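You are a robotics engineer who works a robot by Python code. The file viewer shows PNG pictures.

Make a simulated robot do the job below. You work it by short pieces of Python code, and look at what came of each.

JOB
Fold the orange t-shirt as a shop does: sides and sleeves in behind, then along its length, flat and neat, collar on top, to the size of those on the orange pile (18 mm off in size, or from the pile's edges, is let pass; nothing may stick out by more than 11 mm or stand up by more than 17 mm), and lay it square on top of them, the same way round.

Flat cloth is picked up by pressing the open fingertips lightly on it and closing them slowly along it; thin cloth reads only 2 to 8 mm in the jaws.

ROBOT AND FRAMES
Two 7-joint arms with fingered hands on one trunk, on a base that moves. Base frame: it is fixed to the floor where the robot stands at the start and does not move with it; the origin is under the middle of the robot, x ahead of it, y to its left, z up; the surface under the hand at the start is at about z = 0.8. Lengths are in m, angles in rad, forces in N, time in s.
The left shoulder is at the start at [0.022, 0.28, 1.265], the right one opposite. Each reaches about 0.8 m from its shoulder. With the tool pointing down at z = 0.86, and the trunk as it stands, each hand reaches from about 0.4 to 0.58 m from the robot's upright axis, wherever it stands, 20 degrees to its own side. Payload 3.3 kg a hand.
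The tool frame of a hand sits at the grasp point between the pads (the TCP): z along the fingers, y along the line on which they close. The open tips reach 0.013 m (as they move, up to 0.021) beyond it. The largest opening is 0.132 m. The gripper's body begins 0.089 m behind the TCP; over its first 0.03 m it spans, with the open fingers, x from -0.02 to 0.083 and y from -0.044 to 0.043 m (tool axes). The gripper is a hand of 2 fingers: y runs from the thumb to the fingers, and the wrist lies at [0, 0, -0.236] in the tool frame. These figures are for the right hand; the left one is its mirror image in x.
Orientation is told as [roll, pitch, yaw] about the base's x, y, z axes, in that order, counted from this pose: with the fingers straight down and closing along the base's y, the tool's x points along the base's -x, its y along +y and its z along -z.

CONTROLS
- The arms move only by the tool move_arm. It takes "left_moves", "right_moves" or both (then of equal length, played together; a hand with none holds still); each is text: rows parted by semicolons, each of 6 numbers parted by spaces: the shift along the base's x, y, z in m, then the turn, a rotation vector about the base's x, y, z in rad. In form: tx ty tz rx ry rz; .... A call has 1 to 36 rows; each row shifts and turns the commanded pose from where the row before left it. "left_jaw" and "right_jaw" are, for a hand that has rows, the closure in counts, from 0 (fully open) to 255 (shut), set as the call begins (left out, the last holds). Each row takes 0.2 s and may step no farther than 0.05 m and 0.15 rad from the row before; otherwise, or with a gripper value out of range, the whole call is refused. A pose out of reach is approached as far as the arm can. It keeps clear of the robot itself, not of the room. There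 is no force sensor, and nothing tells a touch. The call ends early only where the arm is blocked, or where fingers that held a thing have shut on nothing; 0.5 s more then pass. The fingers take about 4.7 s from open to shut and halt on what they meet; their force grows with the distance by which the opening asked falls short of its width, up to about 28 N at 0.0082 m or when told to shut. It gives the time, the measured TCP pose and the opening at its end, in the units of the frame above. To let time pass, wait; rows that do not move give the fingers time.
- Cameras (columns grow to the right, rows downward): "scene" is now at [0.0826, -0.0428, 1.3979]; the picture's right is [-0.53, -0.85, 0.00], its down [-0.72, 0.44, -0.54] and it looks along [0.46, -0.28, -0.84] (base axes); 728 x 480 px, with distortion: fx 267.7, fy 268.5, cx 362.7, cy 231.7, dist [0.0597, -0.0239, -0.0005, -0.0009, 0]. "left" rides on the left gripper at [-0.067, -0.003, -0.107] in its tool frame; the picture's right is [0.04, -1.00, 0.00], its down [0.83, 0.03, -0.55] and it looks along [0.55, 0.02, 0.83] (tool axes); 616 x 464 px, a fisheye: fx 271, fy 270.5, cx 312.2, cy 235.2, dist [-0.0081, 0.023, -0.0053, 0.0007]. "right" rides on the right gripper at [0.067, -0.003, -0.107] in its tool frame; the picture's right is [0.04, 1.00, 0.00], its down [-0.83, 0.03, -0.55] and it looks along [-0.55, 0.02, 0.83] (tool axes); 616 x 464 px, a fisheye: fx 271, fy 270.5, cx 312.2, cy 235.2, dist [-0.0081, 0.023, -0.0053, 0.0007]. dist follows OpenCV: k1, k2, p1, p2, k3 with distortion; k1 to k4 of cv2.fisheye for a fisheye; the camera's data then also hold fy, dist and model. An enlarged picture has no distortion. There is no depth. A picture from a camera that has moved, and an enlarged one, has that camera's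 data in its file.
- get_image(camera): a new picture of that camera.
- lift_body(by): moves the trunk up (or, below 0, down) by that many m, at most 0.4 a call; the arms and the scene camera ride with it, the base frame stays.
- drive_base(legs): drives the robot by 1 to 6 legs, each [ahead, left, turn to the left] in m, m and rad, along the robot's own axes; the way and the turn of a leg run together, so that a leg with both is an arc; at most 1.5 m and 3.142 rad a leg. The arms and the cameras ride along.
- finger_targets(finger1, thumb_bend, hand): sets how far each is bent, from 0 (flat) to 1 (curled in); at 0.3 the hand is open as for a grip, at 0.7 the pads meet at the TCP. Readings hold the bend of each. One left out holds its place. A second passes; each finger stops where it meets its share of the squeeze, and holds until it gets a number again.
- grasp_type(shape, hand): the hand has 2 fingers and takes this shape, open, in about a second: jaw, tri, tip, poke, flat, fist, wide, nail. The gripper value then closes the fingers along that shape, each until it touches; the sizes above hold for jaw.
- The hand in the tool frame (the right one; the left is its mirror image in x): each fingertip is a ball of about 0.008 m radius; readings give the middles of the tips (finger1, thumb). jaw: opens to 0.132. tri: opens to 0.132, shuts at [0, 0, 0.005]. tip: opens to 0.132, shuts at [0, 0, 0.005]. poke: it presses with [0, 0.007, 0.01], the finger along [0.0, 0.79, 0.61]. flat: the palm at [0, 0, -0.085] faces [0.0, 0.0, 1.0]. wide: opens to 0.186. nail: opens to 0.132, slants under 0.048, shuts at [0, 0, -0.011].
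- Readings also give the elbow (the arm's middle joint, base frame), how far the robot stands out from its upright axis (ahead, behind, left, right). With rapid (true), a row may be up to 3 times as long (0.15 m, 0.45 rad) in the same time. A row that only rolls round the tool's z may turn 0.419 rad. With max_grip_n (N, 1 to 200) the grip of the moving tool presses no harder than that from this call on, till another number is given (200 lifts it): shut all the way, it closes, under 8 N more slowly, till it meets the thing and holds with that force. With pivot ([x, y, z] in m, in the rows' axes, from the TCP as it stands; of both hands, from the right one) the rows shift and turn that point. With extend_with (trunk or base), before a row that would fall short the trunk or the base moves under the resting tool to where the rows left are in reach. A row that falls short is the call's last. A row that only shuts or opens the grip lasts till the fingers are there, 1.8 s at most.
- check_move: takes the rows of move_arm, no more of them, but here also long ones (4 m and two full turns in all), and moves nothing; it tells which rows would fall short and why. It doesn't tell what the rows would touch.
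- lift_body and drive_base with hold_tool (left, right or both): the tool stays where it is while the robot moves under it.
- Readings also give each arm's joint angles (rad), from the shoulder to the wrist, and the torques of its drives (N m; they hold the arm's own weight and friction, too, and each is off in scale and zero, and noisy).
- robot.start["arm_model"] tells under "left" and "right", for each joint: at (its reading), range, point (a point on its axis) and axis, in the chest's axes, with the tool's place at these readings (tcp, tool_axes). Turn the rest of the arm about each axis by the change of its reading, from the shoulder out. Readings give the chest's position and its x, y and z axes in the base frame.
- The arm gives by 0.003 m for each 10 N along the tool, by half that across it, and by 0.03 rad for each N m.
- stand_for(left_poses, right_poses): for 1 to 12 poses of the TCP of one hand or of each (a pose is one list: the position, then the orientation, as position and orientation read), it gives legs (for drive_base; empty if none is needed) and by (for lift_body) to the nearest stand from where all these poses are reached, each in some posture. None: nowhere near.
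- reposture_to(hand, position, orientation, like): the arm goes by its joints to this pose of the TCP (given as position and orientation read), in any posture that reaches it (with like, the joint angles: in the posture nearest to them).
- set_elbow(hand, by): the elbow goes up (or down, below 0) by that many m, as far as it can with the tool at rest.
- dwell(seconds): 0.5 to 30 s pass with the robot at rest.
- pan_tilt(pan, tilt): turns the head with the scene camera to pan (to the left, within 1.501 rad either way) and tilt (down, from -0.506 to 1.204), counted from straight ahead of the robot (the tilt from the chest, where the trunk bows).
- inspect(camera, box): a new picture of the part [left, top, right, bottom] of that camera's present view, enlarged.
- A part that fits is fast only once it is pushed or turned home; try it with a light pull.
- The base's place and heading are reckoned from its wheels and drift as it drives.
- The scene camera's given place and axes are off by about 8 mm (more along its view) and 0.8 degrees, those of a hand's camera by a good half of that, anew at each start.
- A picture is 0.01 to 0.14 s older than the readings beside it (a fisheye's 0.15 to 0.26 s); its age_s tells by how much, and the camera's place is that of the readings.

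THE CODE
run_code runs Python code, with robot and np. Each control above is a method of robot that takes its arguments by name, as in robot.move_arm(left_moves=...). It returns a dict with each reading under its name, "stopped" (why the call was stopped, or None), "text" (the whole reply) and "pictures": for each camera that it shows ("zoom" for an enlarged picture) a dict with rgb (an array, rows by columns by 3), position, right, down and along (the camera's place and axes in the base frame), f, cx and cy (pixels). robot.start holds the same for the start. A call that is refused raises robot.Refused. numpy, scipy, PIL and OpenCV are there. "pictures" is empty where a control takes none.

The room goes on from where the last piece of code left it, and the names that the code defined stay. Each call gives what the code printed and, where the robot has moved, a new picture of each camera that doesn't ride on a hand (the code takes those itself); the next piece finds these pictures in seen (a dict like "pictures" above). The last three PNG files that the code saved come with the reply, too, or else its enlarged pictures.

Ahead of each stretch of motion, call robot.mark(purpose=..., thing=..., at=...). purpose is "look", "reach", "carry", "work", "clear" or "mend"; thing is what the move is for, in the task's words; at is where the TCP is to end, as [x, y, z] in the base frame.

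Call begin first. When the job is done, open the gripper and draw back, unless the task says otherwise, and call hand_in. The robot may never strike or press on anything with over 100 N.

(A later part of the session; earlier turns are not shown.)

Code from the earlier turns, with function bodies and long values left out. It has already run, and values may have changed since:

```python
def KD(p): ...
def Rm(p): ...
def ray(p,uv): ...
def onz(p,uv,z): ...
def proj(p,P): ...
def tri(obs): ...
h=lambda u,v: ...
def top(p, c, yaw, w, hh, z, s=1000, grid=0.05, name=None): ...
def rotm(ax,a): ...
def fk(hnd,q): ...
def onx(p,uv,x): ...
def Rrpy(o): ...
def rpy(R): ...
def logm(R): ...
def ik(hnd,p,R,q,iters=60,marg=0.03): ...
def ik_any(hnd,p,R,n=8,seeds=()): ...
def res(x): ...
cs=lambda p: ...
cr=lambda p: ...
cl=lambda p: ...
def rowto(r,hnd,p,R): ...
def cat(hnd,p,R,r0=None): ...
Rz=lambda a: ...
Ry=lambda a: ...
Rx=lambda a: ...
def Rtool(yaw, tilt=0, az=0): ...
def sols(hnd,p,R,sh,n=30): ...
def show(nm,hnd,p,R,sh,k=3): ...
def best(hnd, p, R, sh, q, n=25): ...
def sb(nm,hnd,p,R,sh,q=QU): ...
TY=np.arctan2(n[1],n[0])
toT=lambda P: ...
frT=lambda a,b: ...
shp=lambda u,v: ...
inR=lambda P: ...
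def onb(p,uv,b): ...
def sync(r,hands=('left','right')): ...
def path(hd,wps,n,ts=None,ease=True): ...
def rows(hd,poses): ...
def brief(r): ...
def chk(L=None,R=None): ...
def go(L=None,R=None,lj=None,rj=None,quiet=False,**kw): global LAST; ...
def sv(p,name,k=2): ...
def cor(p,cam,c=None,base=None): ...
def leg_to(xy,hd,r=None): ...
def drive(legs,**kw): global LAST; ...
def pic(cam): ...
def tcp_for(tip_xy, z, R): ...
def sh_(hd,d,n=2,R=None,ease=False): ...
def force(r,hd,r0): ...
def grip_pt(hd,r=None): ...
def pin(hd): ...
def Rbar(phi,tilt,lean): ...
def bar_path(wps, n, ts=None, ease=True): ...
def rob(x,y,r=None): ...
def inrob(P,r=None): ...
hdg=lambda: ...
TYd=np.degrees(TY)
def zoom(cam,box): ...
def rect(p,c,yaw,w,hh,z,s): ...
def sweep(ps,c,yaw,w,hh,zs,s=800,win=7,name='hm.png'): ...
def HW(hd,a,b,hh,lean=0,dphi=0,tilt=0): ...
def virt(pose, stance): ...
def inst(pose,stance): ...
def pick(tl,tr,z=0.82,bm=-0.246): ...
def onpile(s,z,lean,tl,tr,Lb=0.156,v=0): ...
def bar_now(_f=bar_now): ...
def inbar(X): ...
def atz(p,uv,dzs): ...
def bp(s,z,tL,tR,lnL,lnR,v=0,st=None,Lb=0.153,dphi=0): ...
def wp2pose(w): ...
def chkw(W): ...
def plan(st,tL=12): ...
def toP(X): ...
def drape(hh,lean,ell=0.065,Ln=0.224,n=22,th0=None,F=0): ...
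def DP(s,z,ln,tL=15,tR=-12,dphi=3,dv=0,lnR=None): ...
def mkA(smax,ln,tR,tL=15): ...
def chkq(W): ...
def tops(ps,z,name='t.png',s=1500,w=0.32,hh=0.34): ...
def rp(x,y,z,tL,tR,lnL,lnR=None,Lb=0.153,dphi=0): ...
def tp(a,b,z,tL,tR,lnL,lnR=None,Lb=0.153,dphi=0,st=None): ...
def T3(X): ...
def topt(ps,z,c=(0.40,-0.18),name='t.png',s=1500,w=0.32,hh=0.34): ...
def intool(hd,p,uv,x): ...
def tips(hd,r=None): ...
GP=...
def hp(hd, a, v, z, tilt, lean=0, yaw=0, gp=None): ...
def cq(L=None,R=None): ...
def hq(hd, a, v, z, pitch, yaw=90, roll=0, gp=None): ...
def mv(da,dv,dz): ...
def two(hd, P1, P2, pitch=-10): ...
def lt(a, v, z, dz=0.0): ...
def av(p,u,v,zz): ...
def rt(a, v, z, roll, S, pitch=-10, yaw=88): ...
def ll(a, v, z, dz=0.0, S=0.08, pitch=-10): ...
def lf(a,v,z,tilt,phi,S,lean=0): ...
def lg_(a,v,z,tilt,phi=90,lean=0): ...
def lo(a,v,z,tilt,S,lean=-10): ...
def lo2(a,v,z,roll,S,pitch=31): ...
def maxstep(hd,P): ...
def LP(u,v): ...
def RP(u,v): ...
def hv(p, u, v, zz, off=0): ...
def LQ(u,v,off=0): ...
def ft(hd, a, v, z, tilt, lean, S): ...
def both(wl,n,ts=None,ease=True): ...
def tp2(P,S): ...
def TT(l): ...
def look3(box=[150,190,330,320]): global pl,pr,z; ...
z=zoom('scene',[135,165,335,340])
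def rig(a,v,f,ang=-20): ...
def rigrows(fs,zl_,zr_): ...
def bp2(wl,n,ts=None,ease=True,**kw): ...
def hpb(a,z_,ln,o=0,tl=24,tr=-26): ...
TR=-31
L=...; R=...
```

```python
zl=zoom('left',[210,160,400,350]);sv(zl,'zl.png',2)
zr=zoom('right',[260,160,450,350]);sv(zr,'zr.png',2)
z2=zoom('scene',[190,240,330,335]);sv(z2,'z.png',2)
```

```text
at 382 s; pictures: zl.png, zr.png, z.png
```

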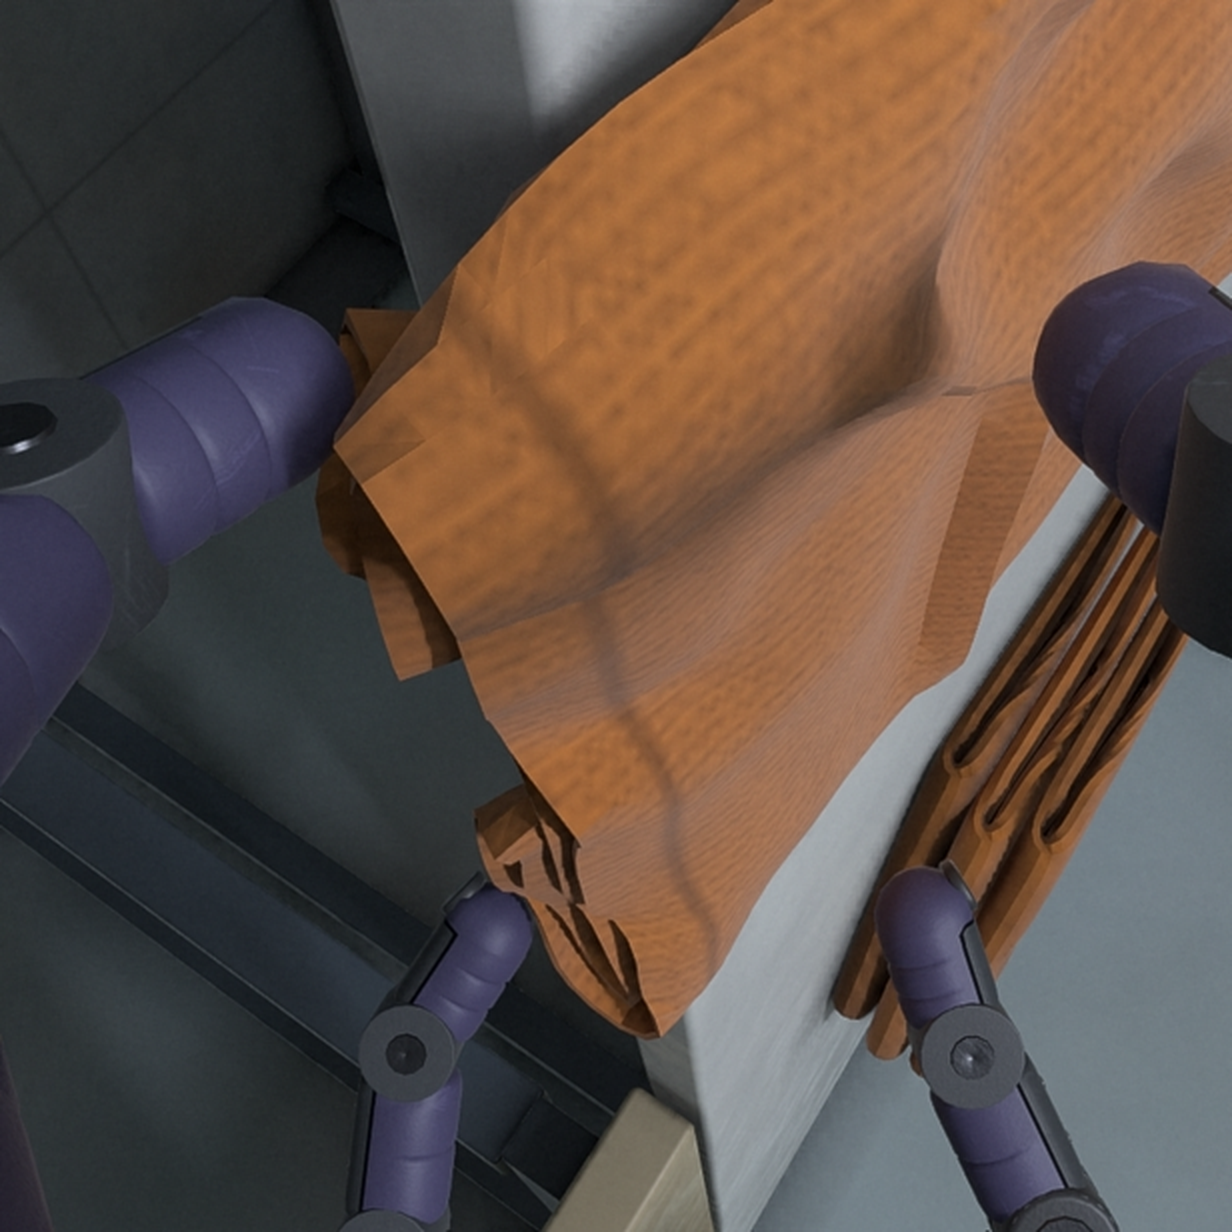

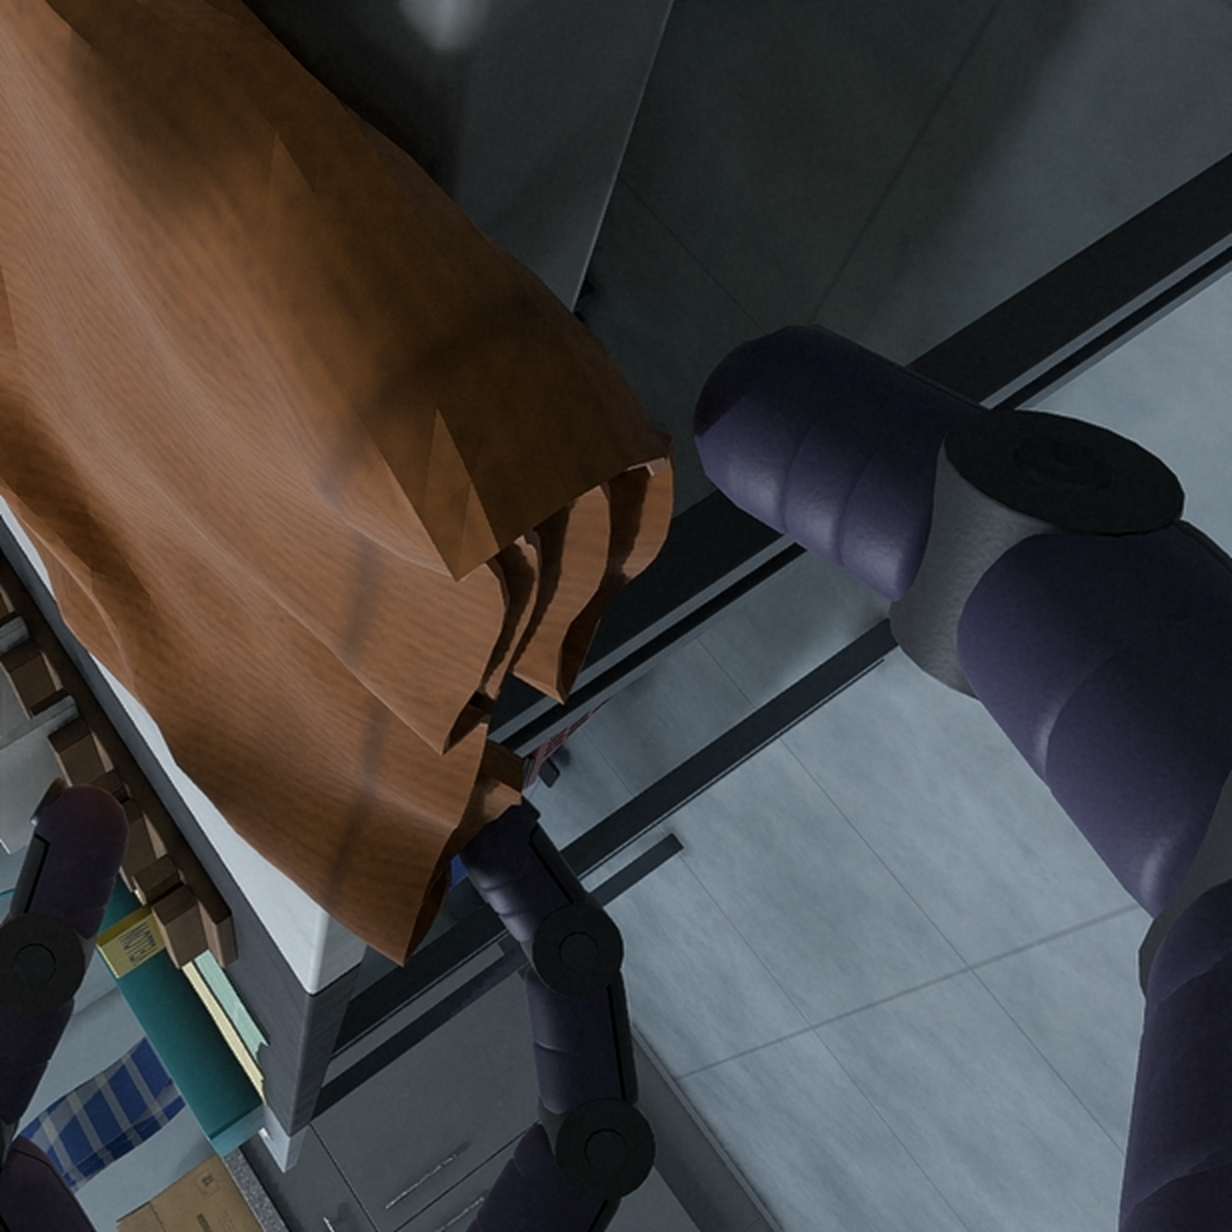

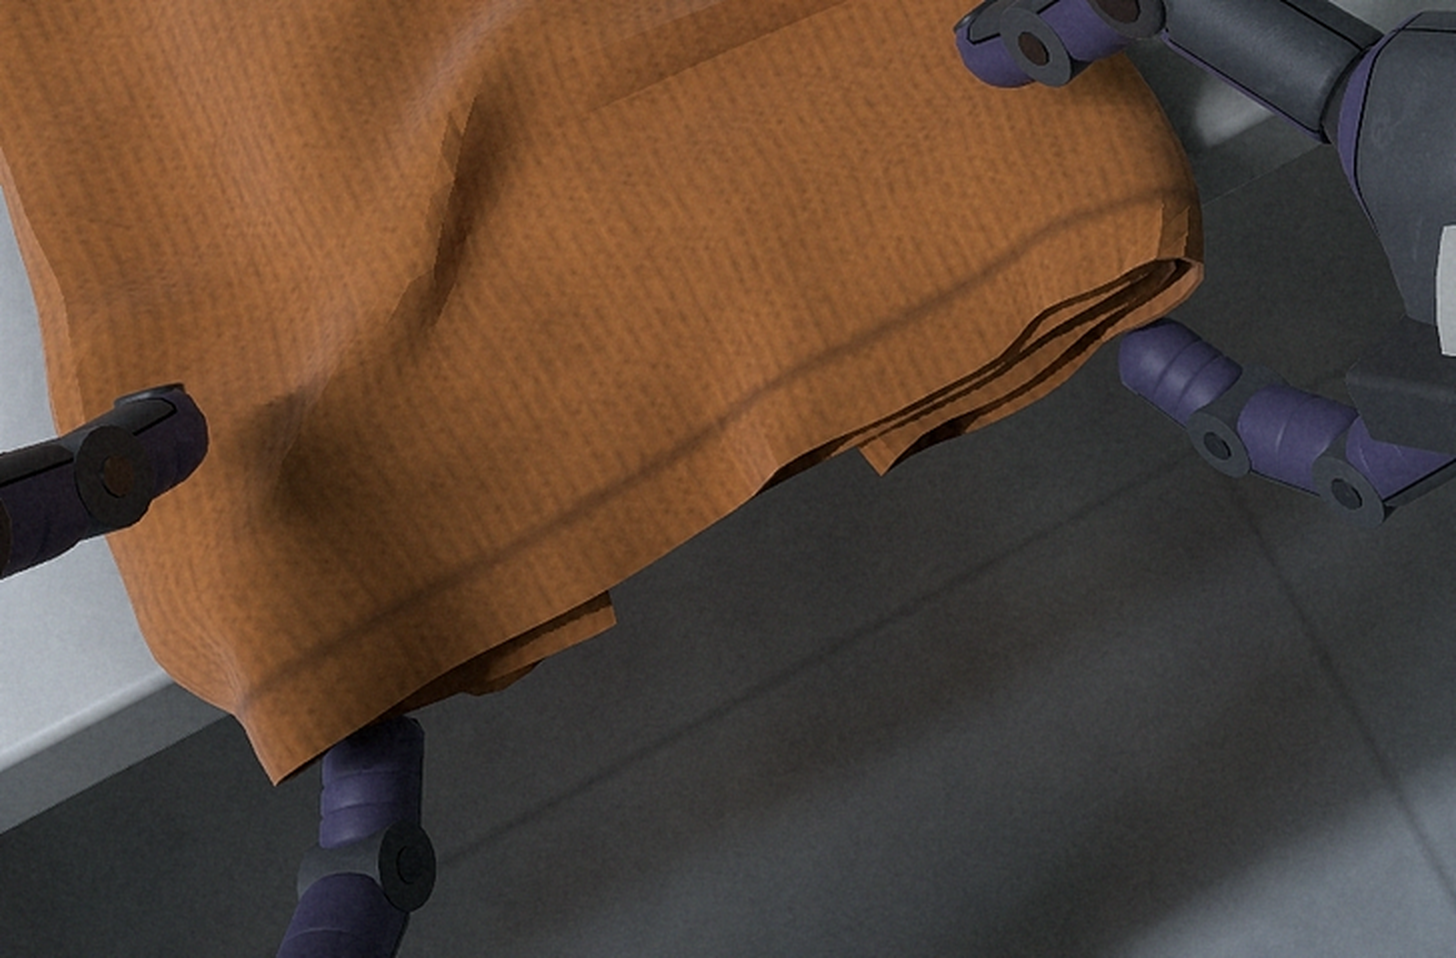

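```python
def low(hd,a,v,z_,tilt,lean,S):
    R_=Rbar(TYd-90,tilt,lean);return (np.r_[frT(a,v-0.18),z_]-R_@np.array([0,S/2,0.005]),R_)
L=[low('left',0.274,0.112,0.778,24,55,0.075),low('left',0.280,0.113,0.776,24,55,0.075),low('left',0.285,0.113,0.777,24,55,0.075)]
R=[low('right',0.277,-0.046,0.783,TR,55,0.075),low('right',0.282,-0.046,0.783,TR,55,0.075),low('right',0.286,-0.046,0.783,TR,55,0.075)]
zs=[0.783,0.790,0.797,0.804,0.811,0.817,0.821,0.824,0.825,0.825,0.825,0.825]
as_=[0.285,0.285,0.285,0.285,0.285,0.286,0.288,0.291,0.293,0.294,0.294,0.294]
Ss=[max(0.024,0.075-0.0056*(i+1)) for i in range(12)]
L2=[low('left',a,0.113,z_,24,55,s) for a,z_,s in zip(as_,zs,Ss)]
R2=[low('right',a+0.001,-0.046,max(z_,0.787),TR,55,s) for a,z_,s in zip(as_,zs,Ss)]
print(cq(L+L2,R+R2))
r=go(L,R,quiet=True)
r=go(L2,R2,255,255);print(tips('left'),tips('right'))
look3([150,200,350,340])
```

```text
every row is in reach
t 386.9 stopped None base [-0.1329, -0.136, -0.39] chest [-0.1273, -0.14, 1.162]
  left [0.2478, -0.1773, 0.839] T [ 0.2976 -0.0654] err [ 0.0002 -0.0006  0.0016] 0.006 gap 0.0 
     q [0.435, 0.73, -1.442, 2.344, 0.721, -0.969, -2.513] tau [7.3, 1.66, 4.47, 5.25, 0.36, 0.78, 0.01] 
     tips [[0.0003, 0.0066, 0.0069], [-0.0001, -0.0104, 0.006]] [0.7, 0.7]
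  right [0.1834, -0.3281, 0.8379] T [ 0.2977 -0.2294] err [-0.0009 -0.0005  0.0006] 0.005 gap 0.0 
     q [0.543, 0.639, -1.545, 2.262, 0.653, -0.932, -2.367] tau [6.59, 0.81, 3.41, 5.35, 0.29, 0.57, 0.02] 
     tips [[-0.0003, 0.0105, 0.006], [0.0002, -0.0058, 0.0049]] [0.69, 0.7]
[[0.2989, -0.0685, 0.83], [0.3081, -0.0678, 0.8444]] [[0.2958, -0.2261, 0.8264], [0.3046, -0.2271, 0.8402]]
at 388 s; pictures: scene, lr.png, z.png
```

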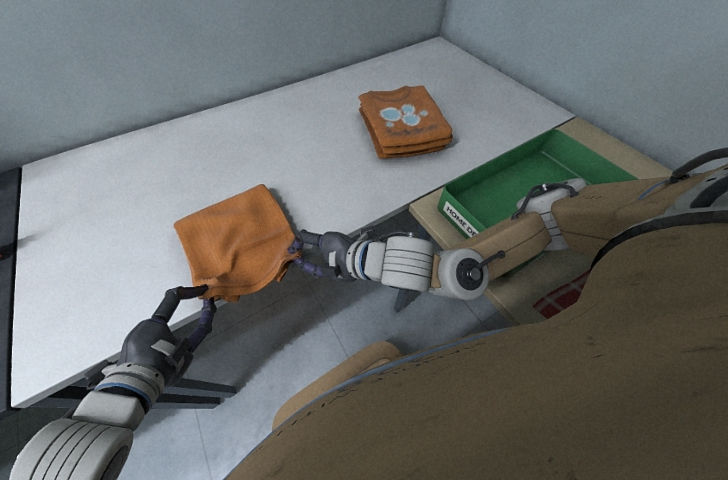

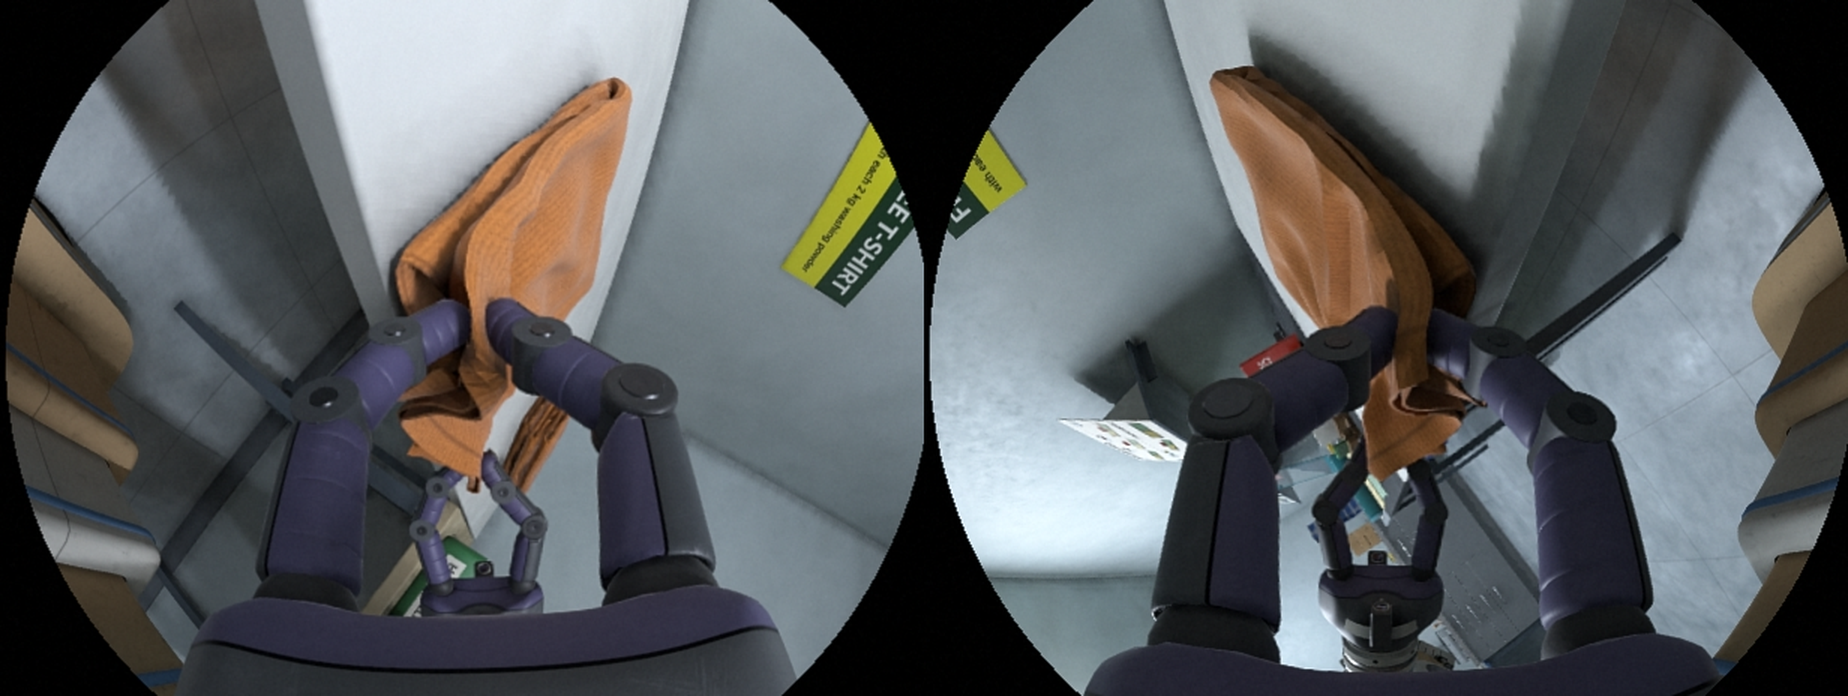

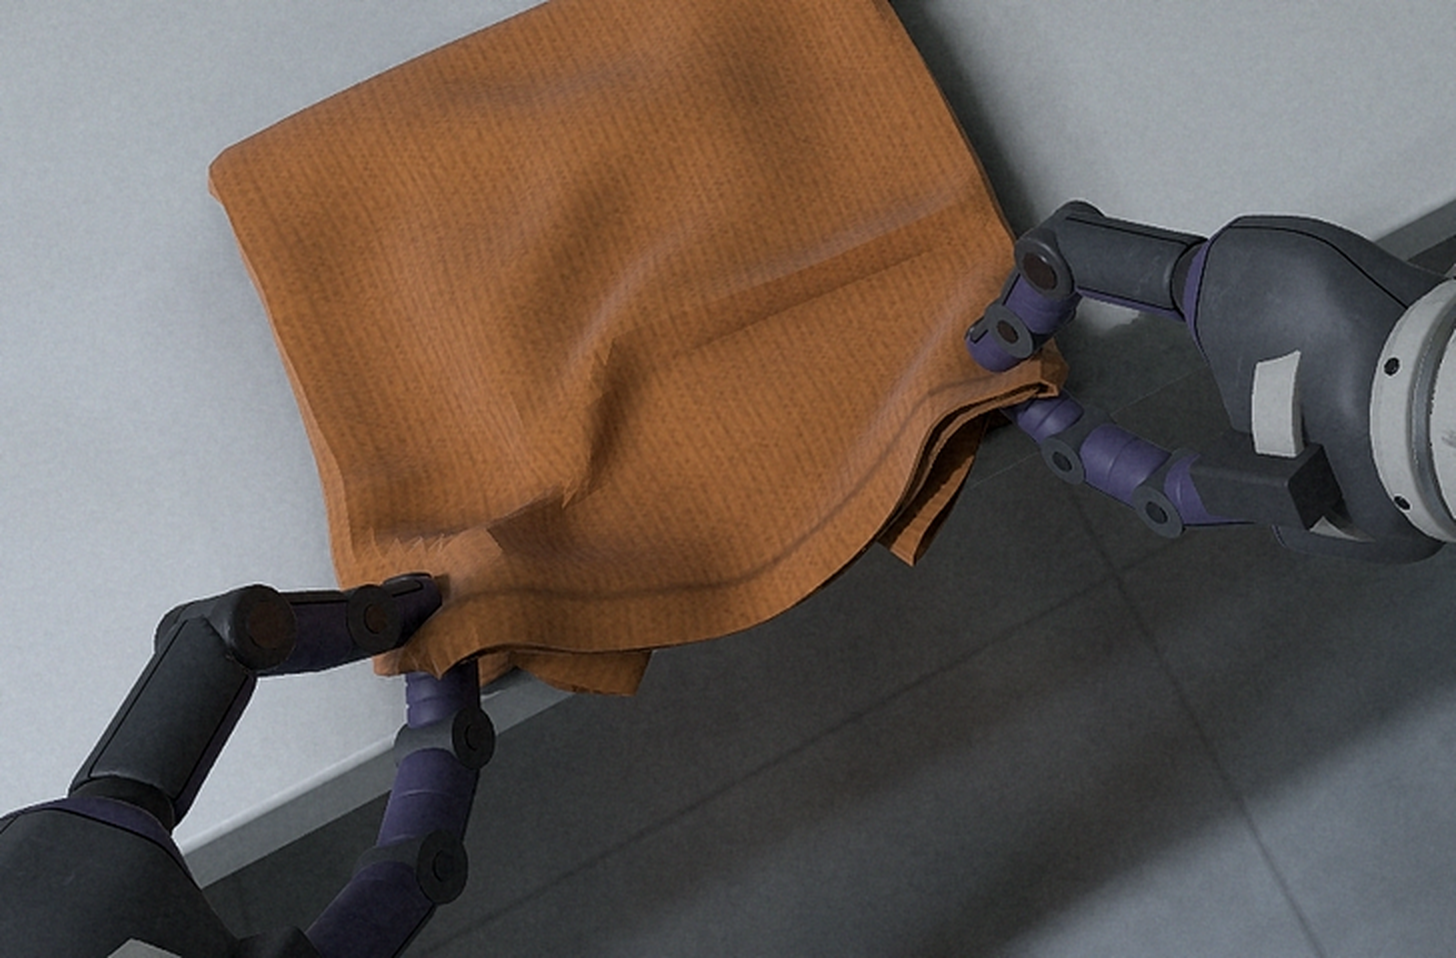

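```python
for hd in ('left','right'): GP[hd]=grip_pt(hd)
print(GP)
def hem(a,z_,ln,vc=0.035,Lb=0.166): return hp('left',a,vc+Lb/2,z_,24,ln,0),hp('right',a,vc-Lb/2,z_,TR,ln,0)
def hpath(wl,n,ts=None,ease=True):
    ws=[hem(*w) for w in wl];return path('left',[w[0] for w in ws],n,ts,ease),path('right',[w[1] for w in ws],n,ts,ease)
L,R=hpath([(0.328,0.892,53,0.034,0.163),(0.372,0.948,47),(0.432,0.985,40),(0.475,0.992,35)],13,[3,6.3,9.5,11.7])
print(maxstep('left',L),cq(L,R))
robot.mark(purpose='mend',thing='orange t-shirt',at=[float(x) for x in R[-1][0]])
r=go(L,R,quiet=True);print(tips('left'),tips('right'))
look3([130,130,350,330]);top(z,frT(0.39,-0.145),TY,0.32,0.38,0.808,s=3200,grid=0.05,name='t.png')
```

```text
{'left': array([ 0.0001, -0.0019,  0.0065]), 'right': array([-0.    ,  0.0024,  0.0054])}
[0.025 0.041] every row is in reach
[[0.468, -0.0633, 0.9887], [0.48, -0.063, 0.9981]] [[0.4674, -0.2277, 0.9881], [0.4804, -0.2287, 0.998]]
at 392 s; pictures: scene, lr.png, z.png, t.png
```

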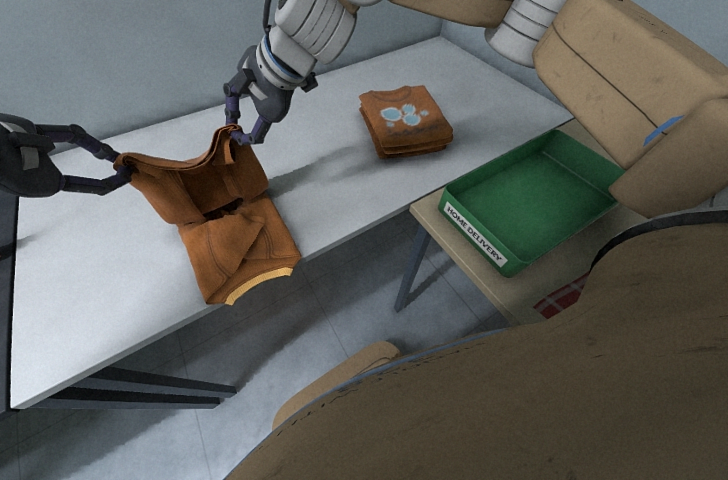

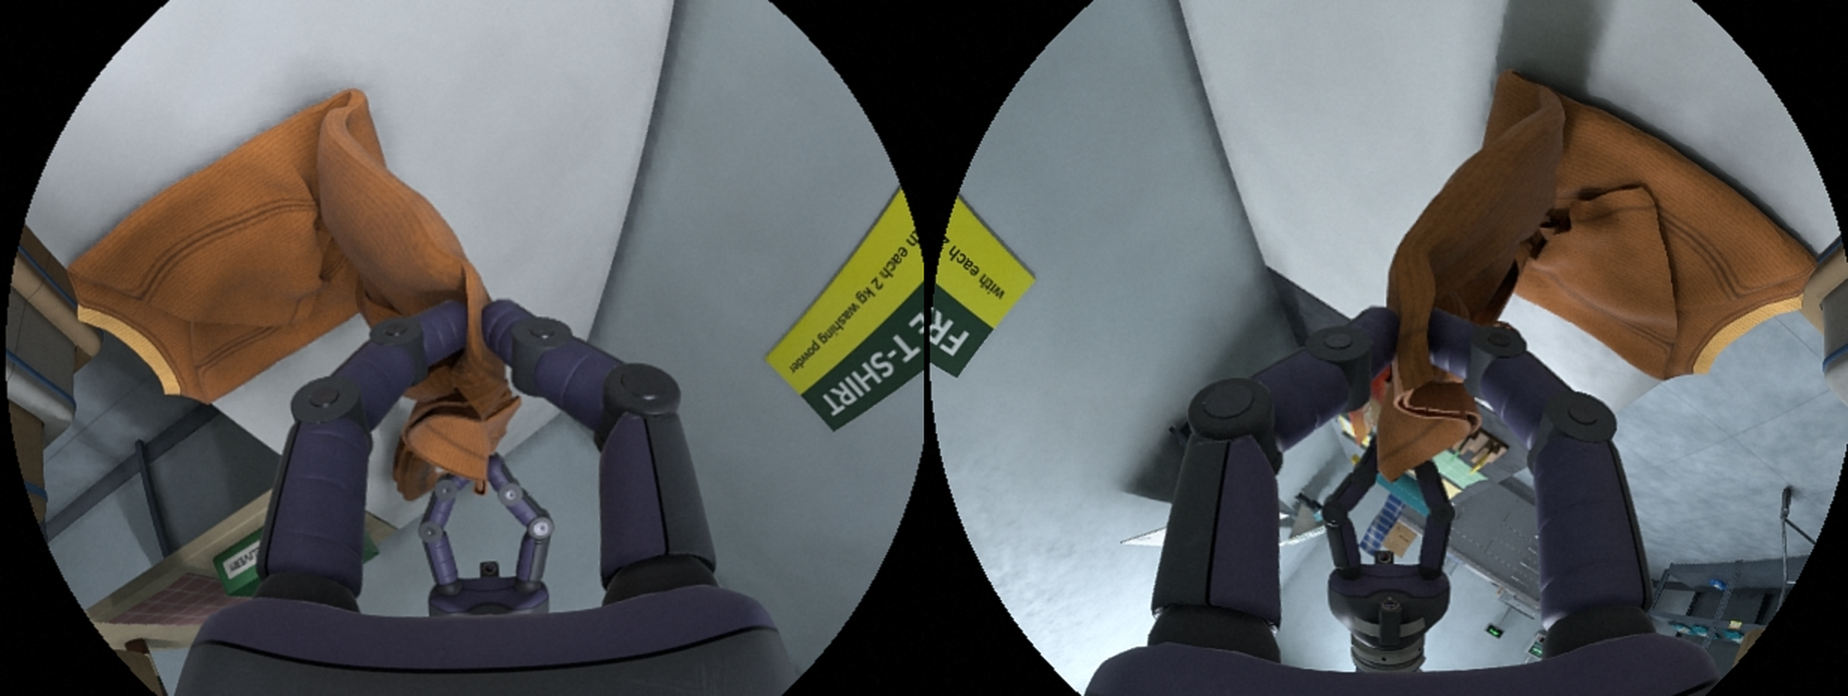

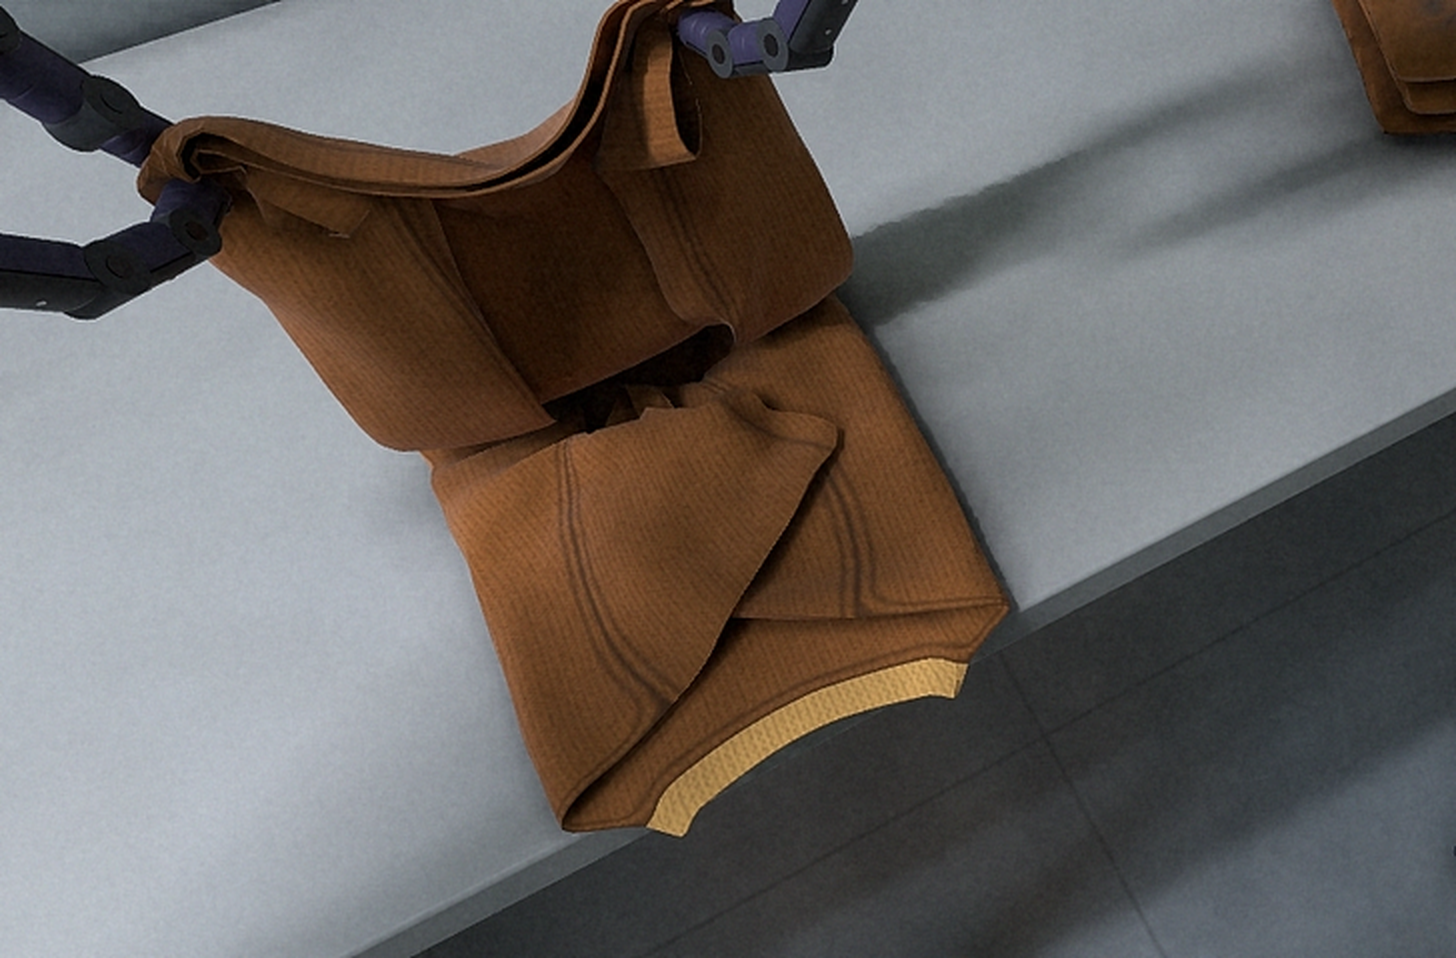

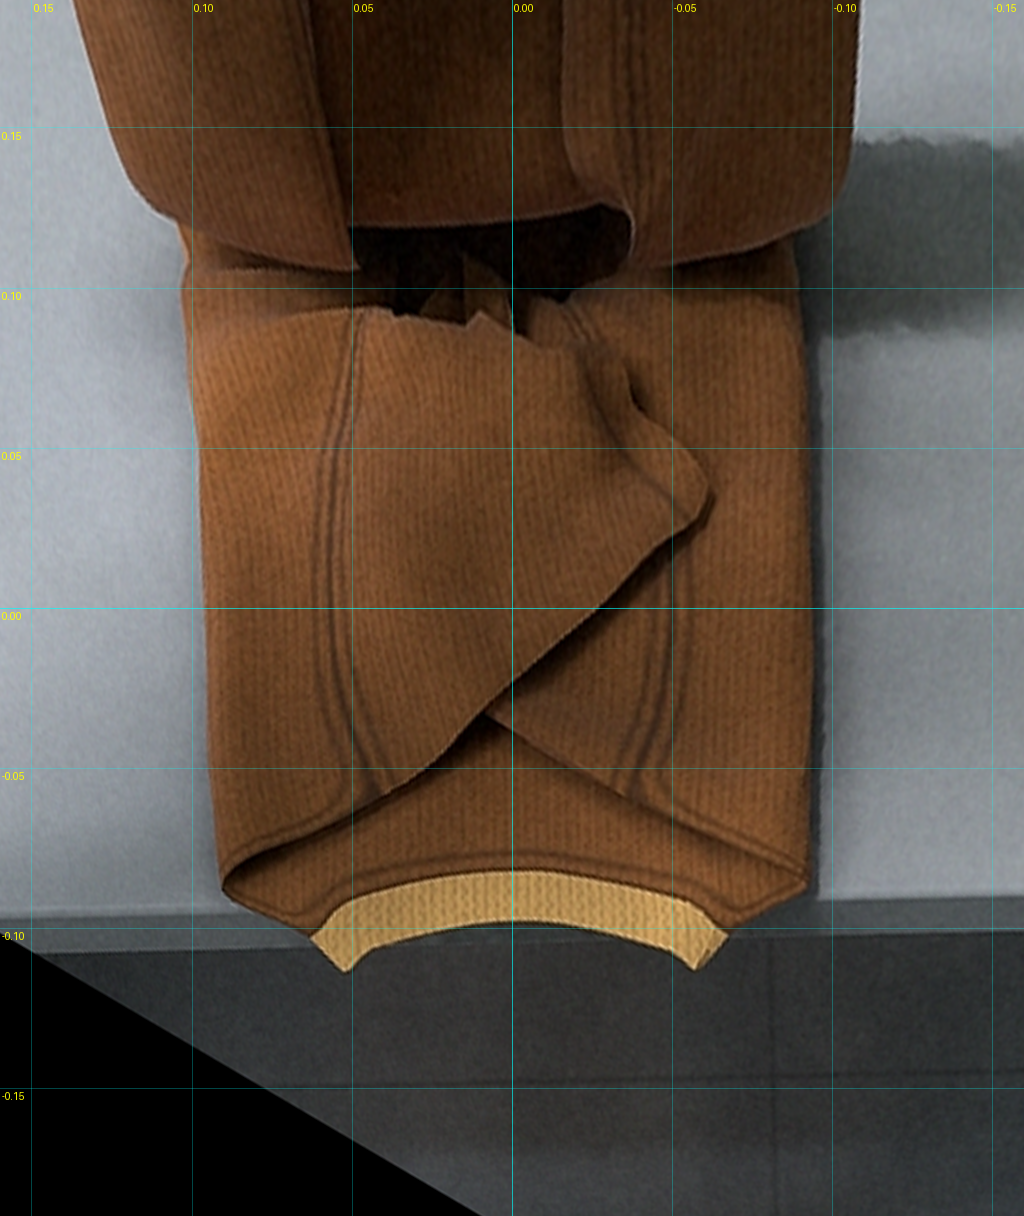

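```python
L,R=hpath([(0.505,1.018,35),(0.545,1.028,36),(0.578,1.018,38)],7,[2.3,4.5,6.5])
print(maxstep('left',L),cq(L,R))
r=go(L,R,quiet=True);print(tips('left'),tips('right'))
look3([110,100,350,330]);top(z,frT(0.43,-0.145),TY,0.32,0.38,0.808,s=3200,grid=0.05,name='t.png')
```

```text
[0.022 0.016] every row is in reach
[[0.5727, -0.0634, 1.0137], [0.5842, -0.0631, 1.0238]] [[0.5721, -0.228, 1.0138], [0.5845, -0.229, 1.0244]]
at 394 s; pictures: scene, lr.png, z.png, t.png
```

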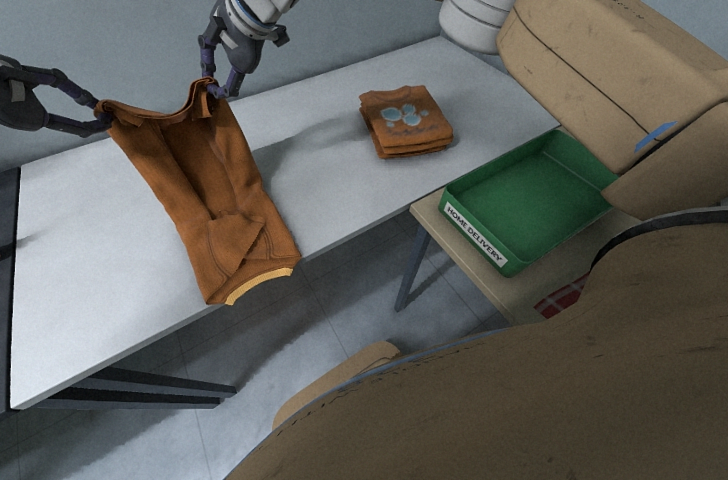

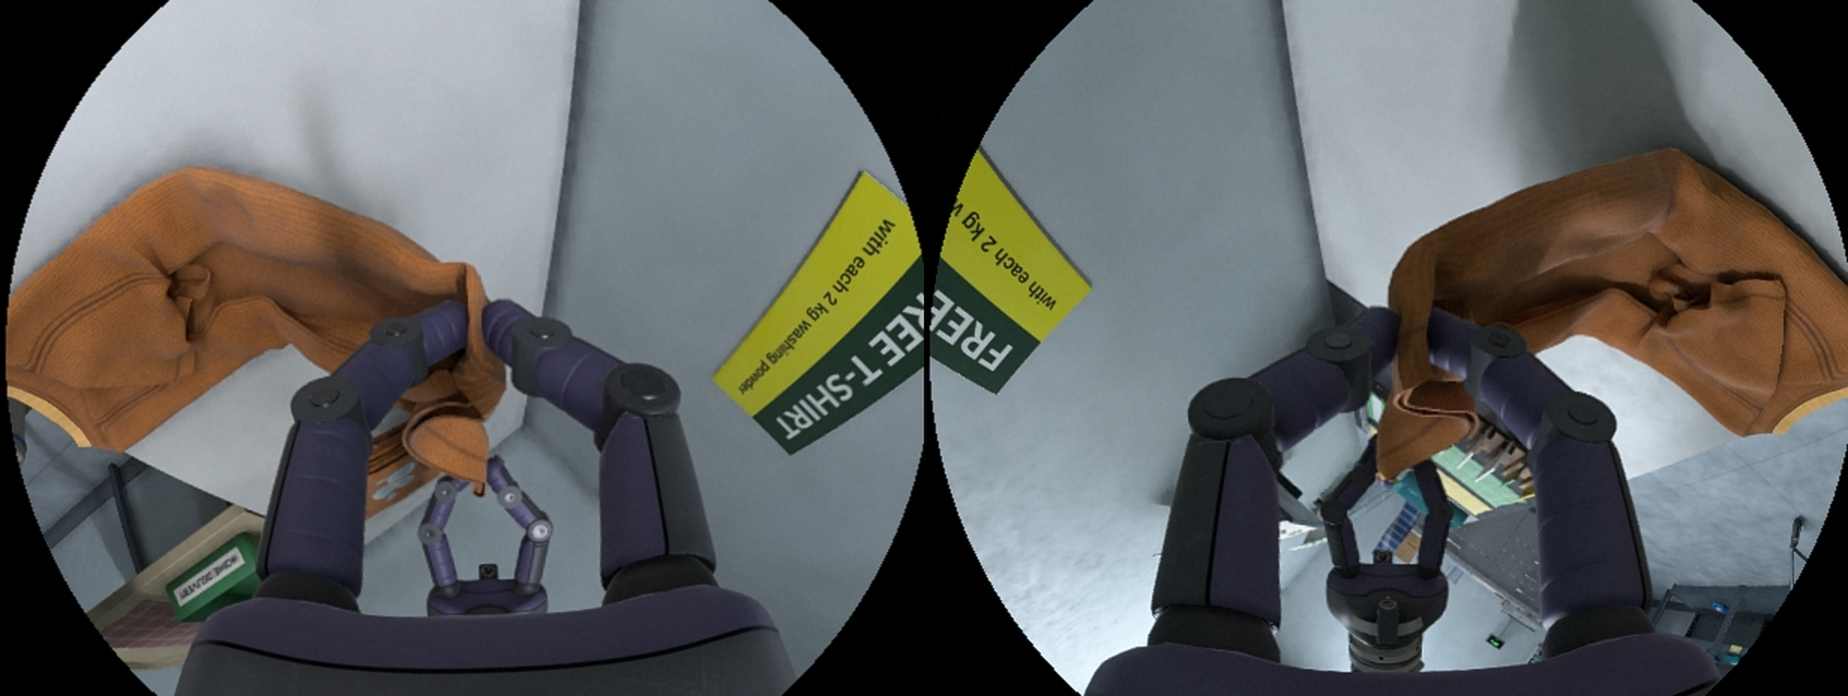

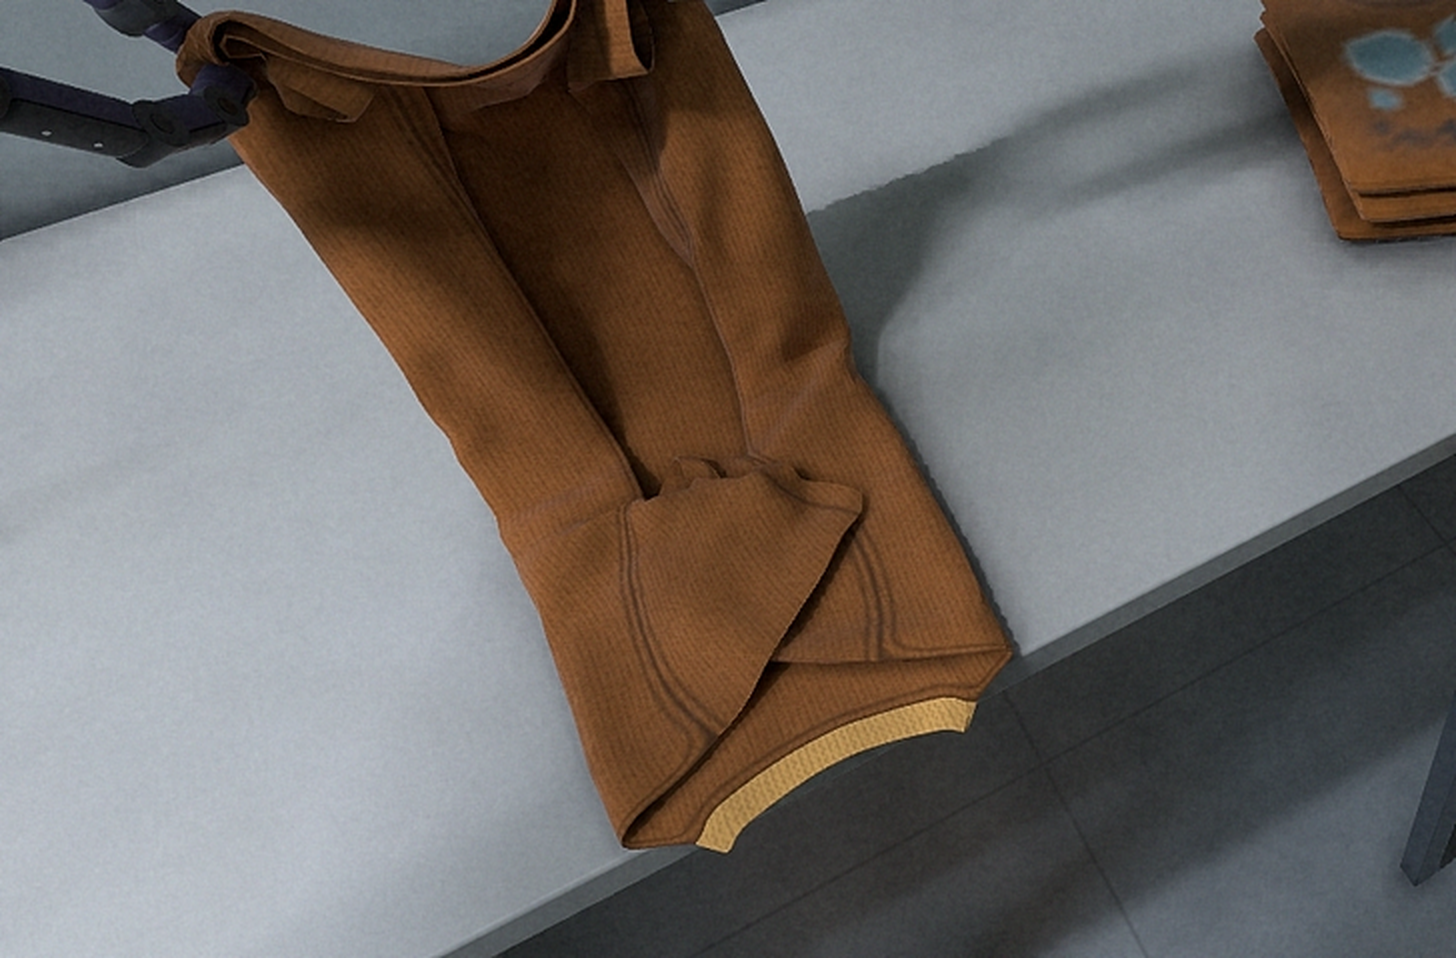

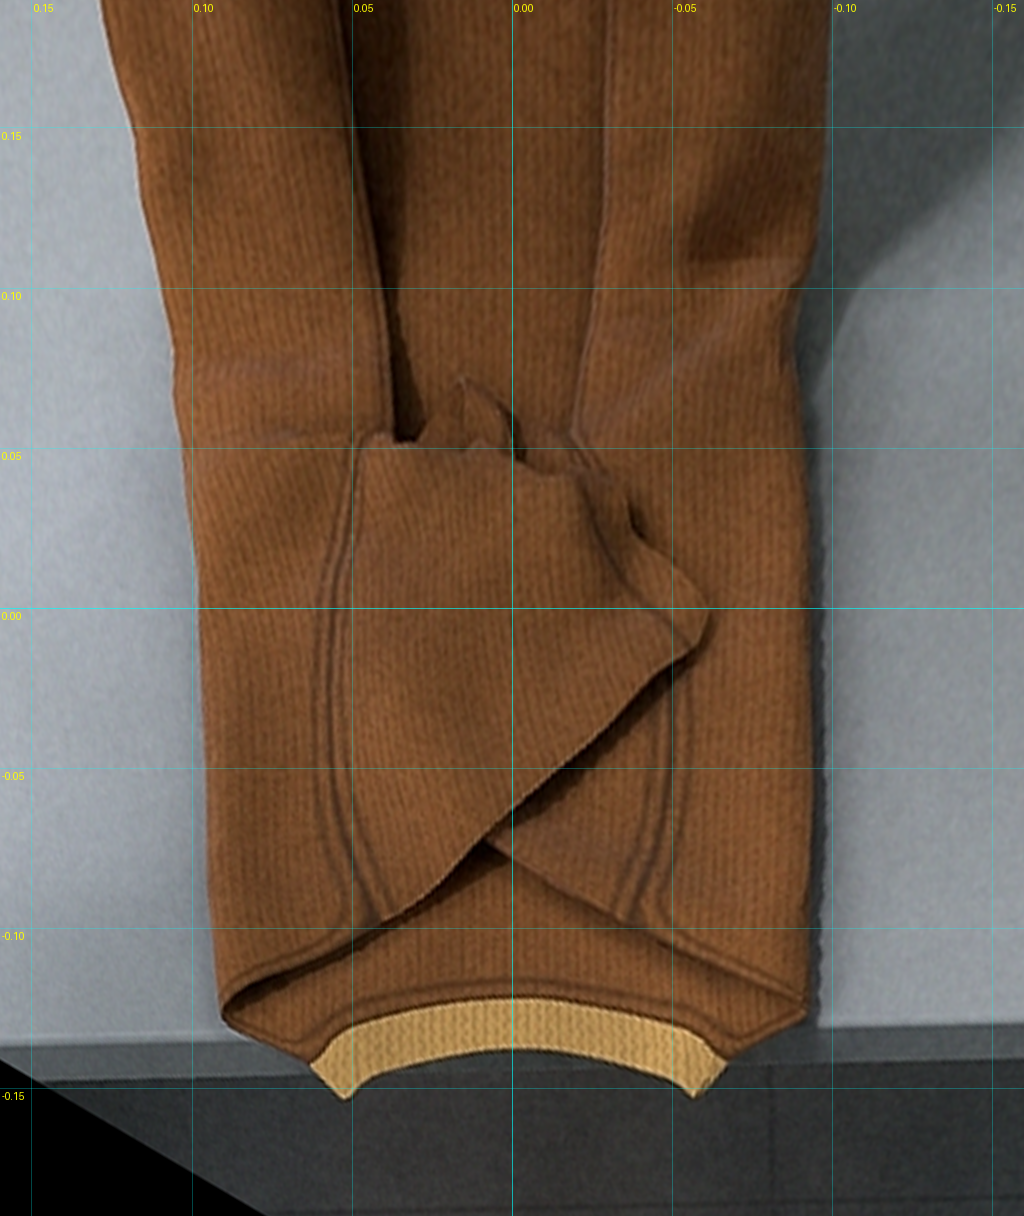

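```python
L,R=hpath([(0.572,1.000,39),(0.52,1.003,43),(0.44,0.988,50),(0.366,0.934,55),(0.322,0.878,58)],17,[1.6,4.2,8,12.4,16])
print(maxstep('left',L),cq(L,R))
robot.mark(purpose='work',thing='orange t-shirt',at=[float(x) for x in hem(0.313,0.838,58)[1][0]])
r=go(L,R,quiet=True);print(tips('left'),tips('right'))
look3([150,170,350,340]);top(z,frT(0.41,-0.145),TY,0.32,0.38,0.812,s=3200,grid=0.05,name='t.png')
```

```text
[0.025 0.037] every row is in reach
[[0.3181, -0.0632, 0.8718], [0.3255, -0.0629, 0.8853]] [[0.3174, -0.2276, 0.872], [0.3255, -0.2286, 0.8861]]
at 398 s; pictures: scene, lr.png, z.png, t.png
```

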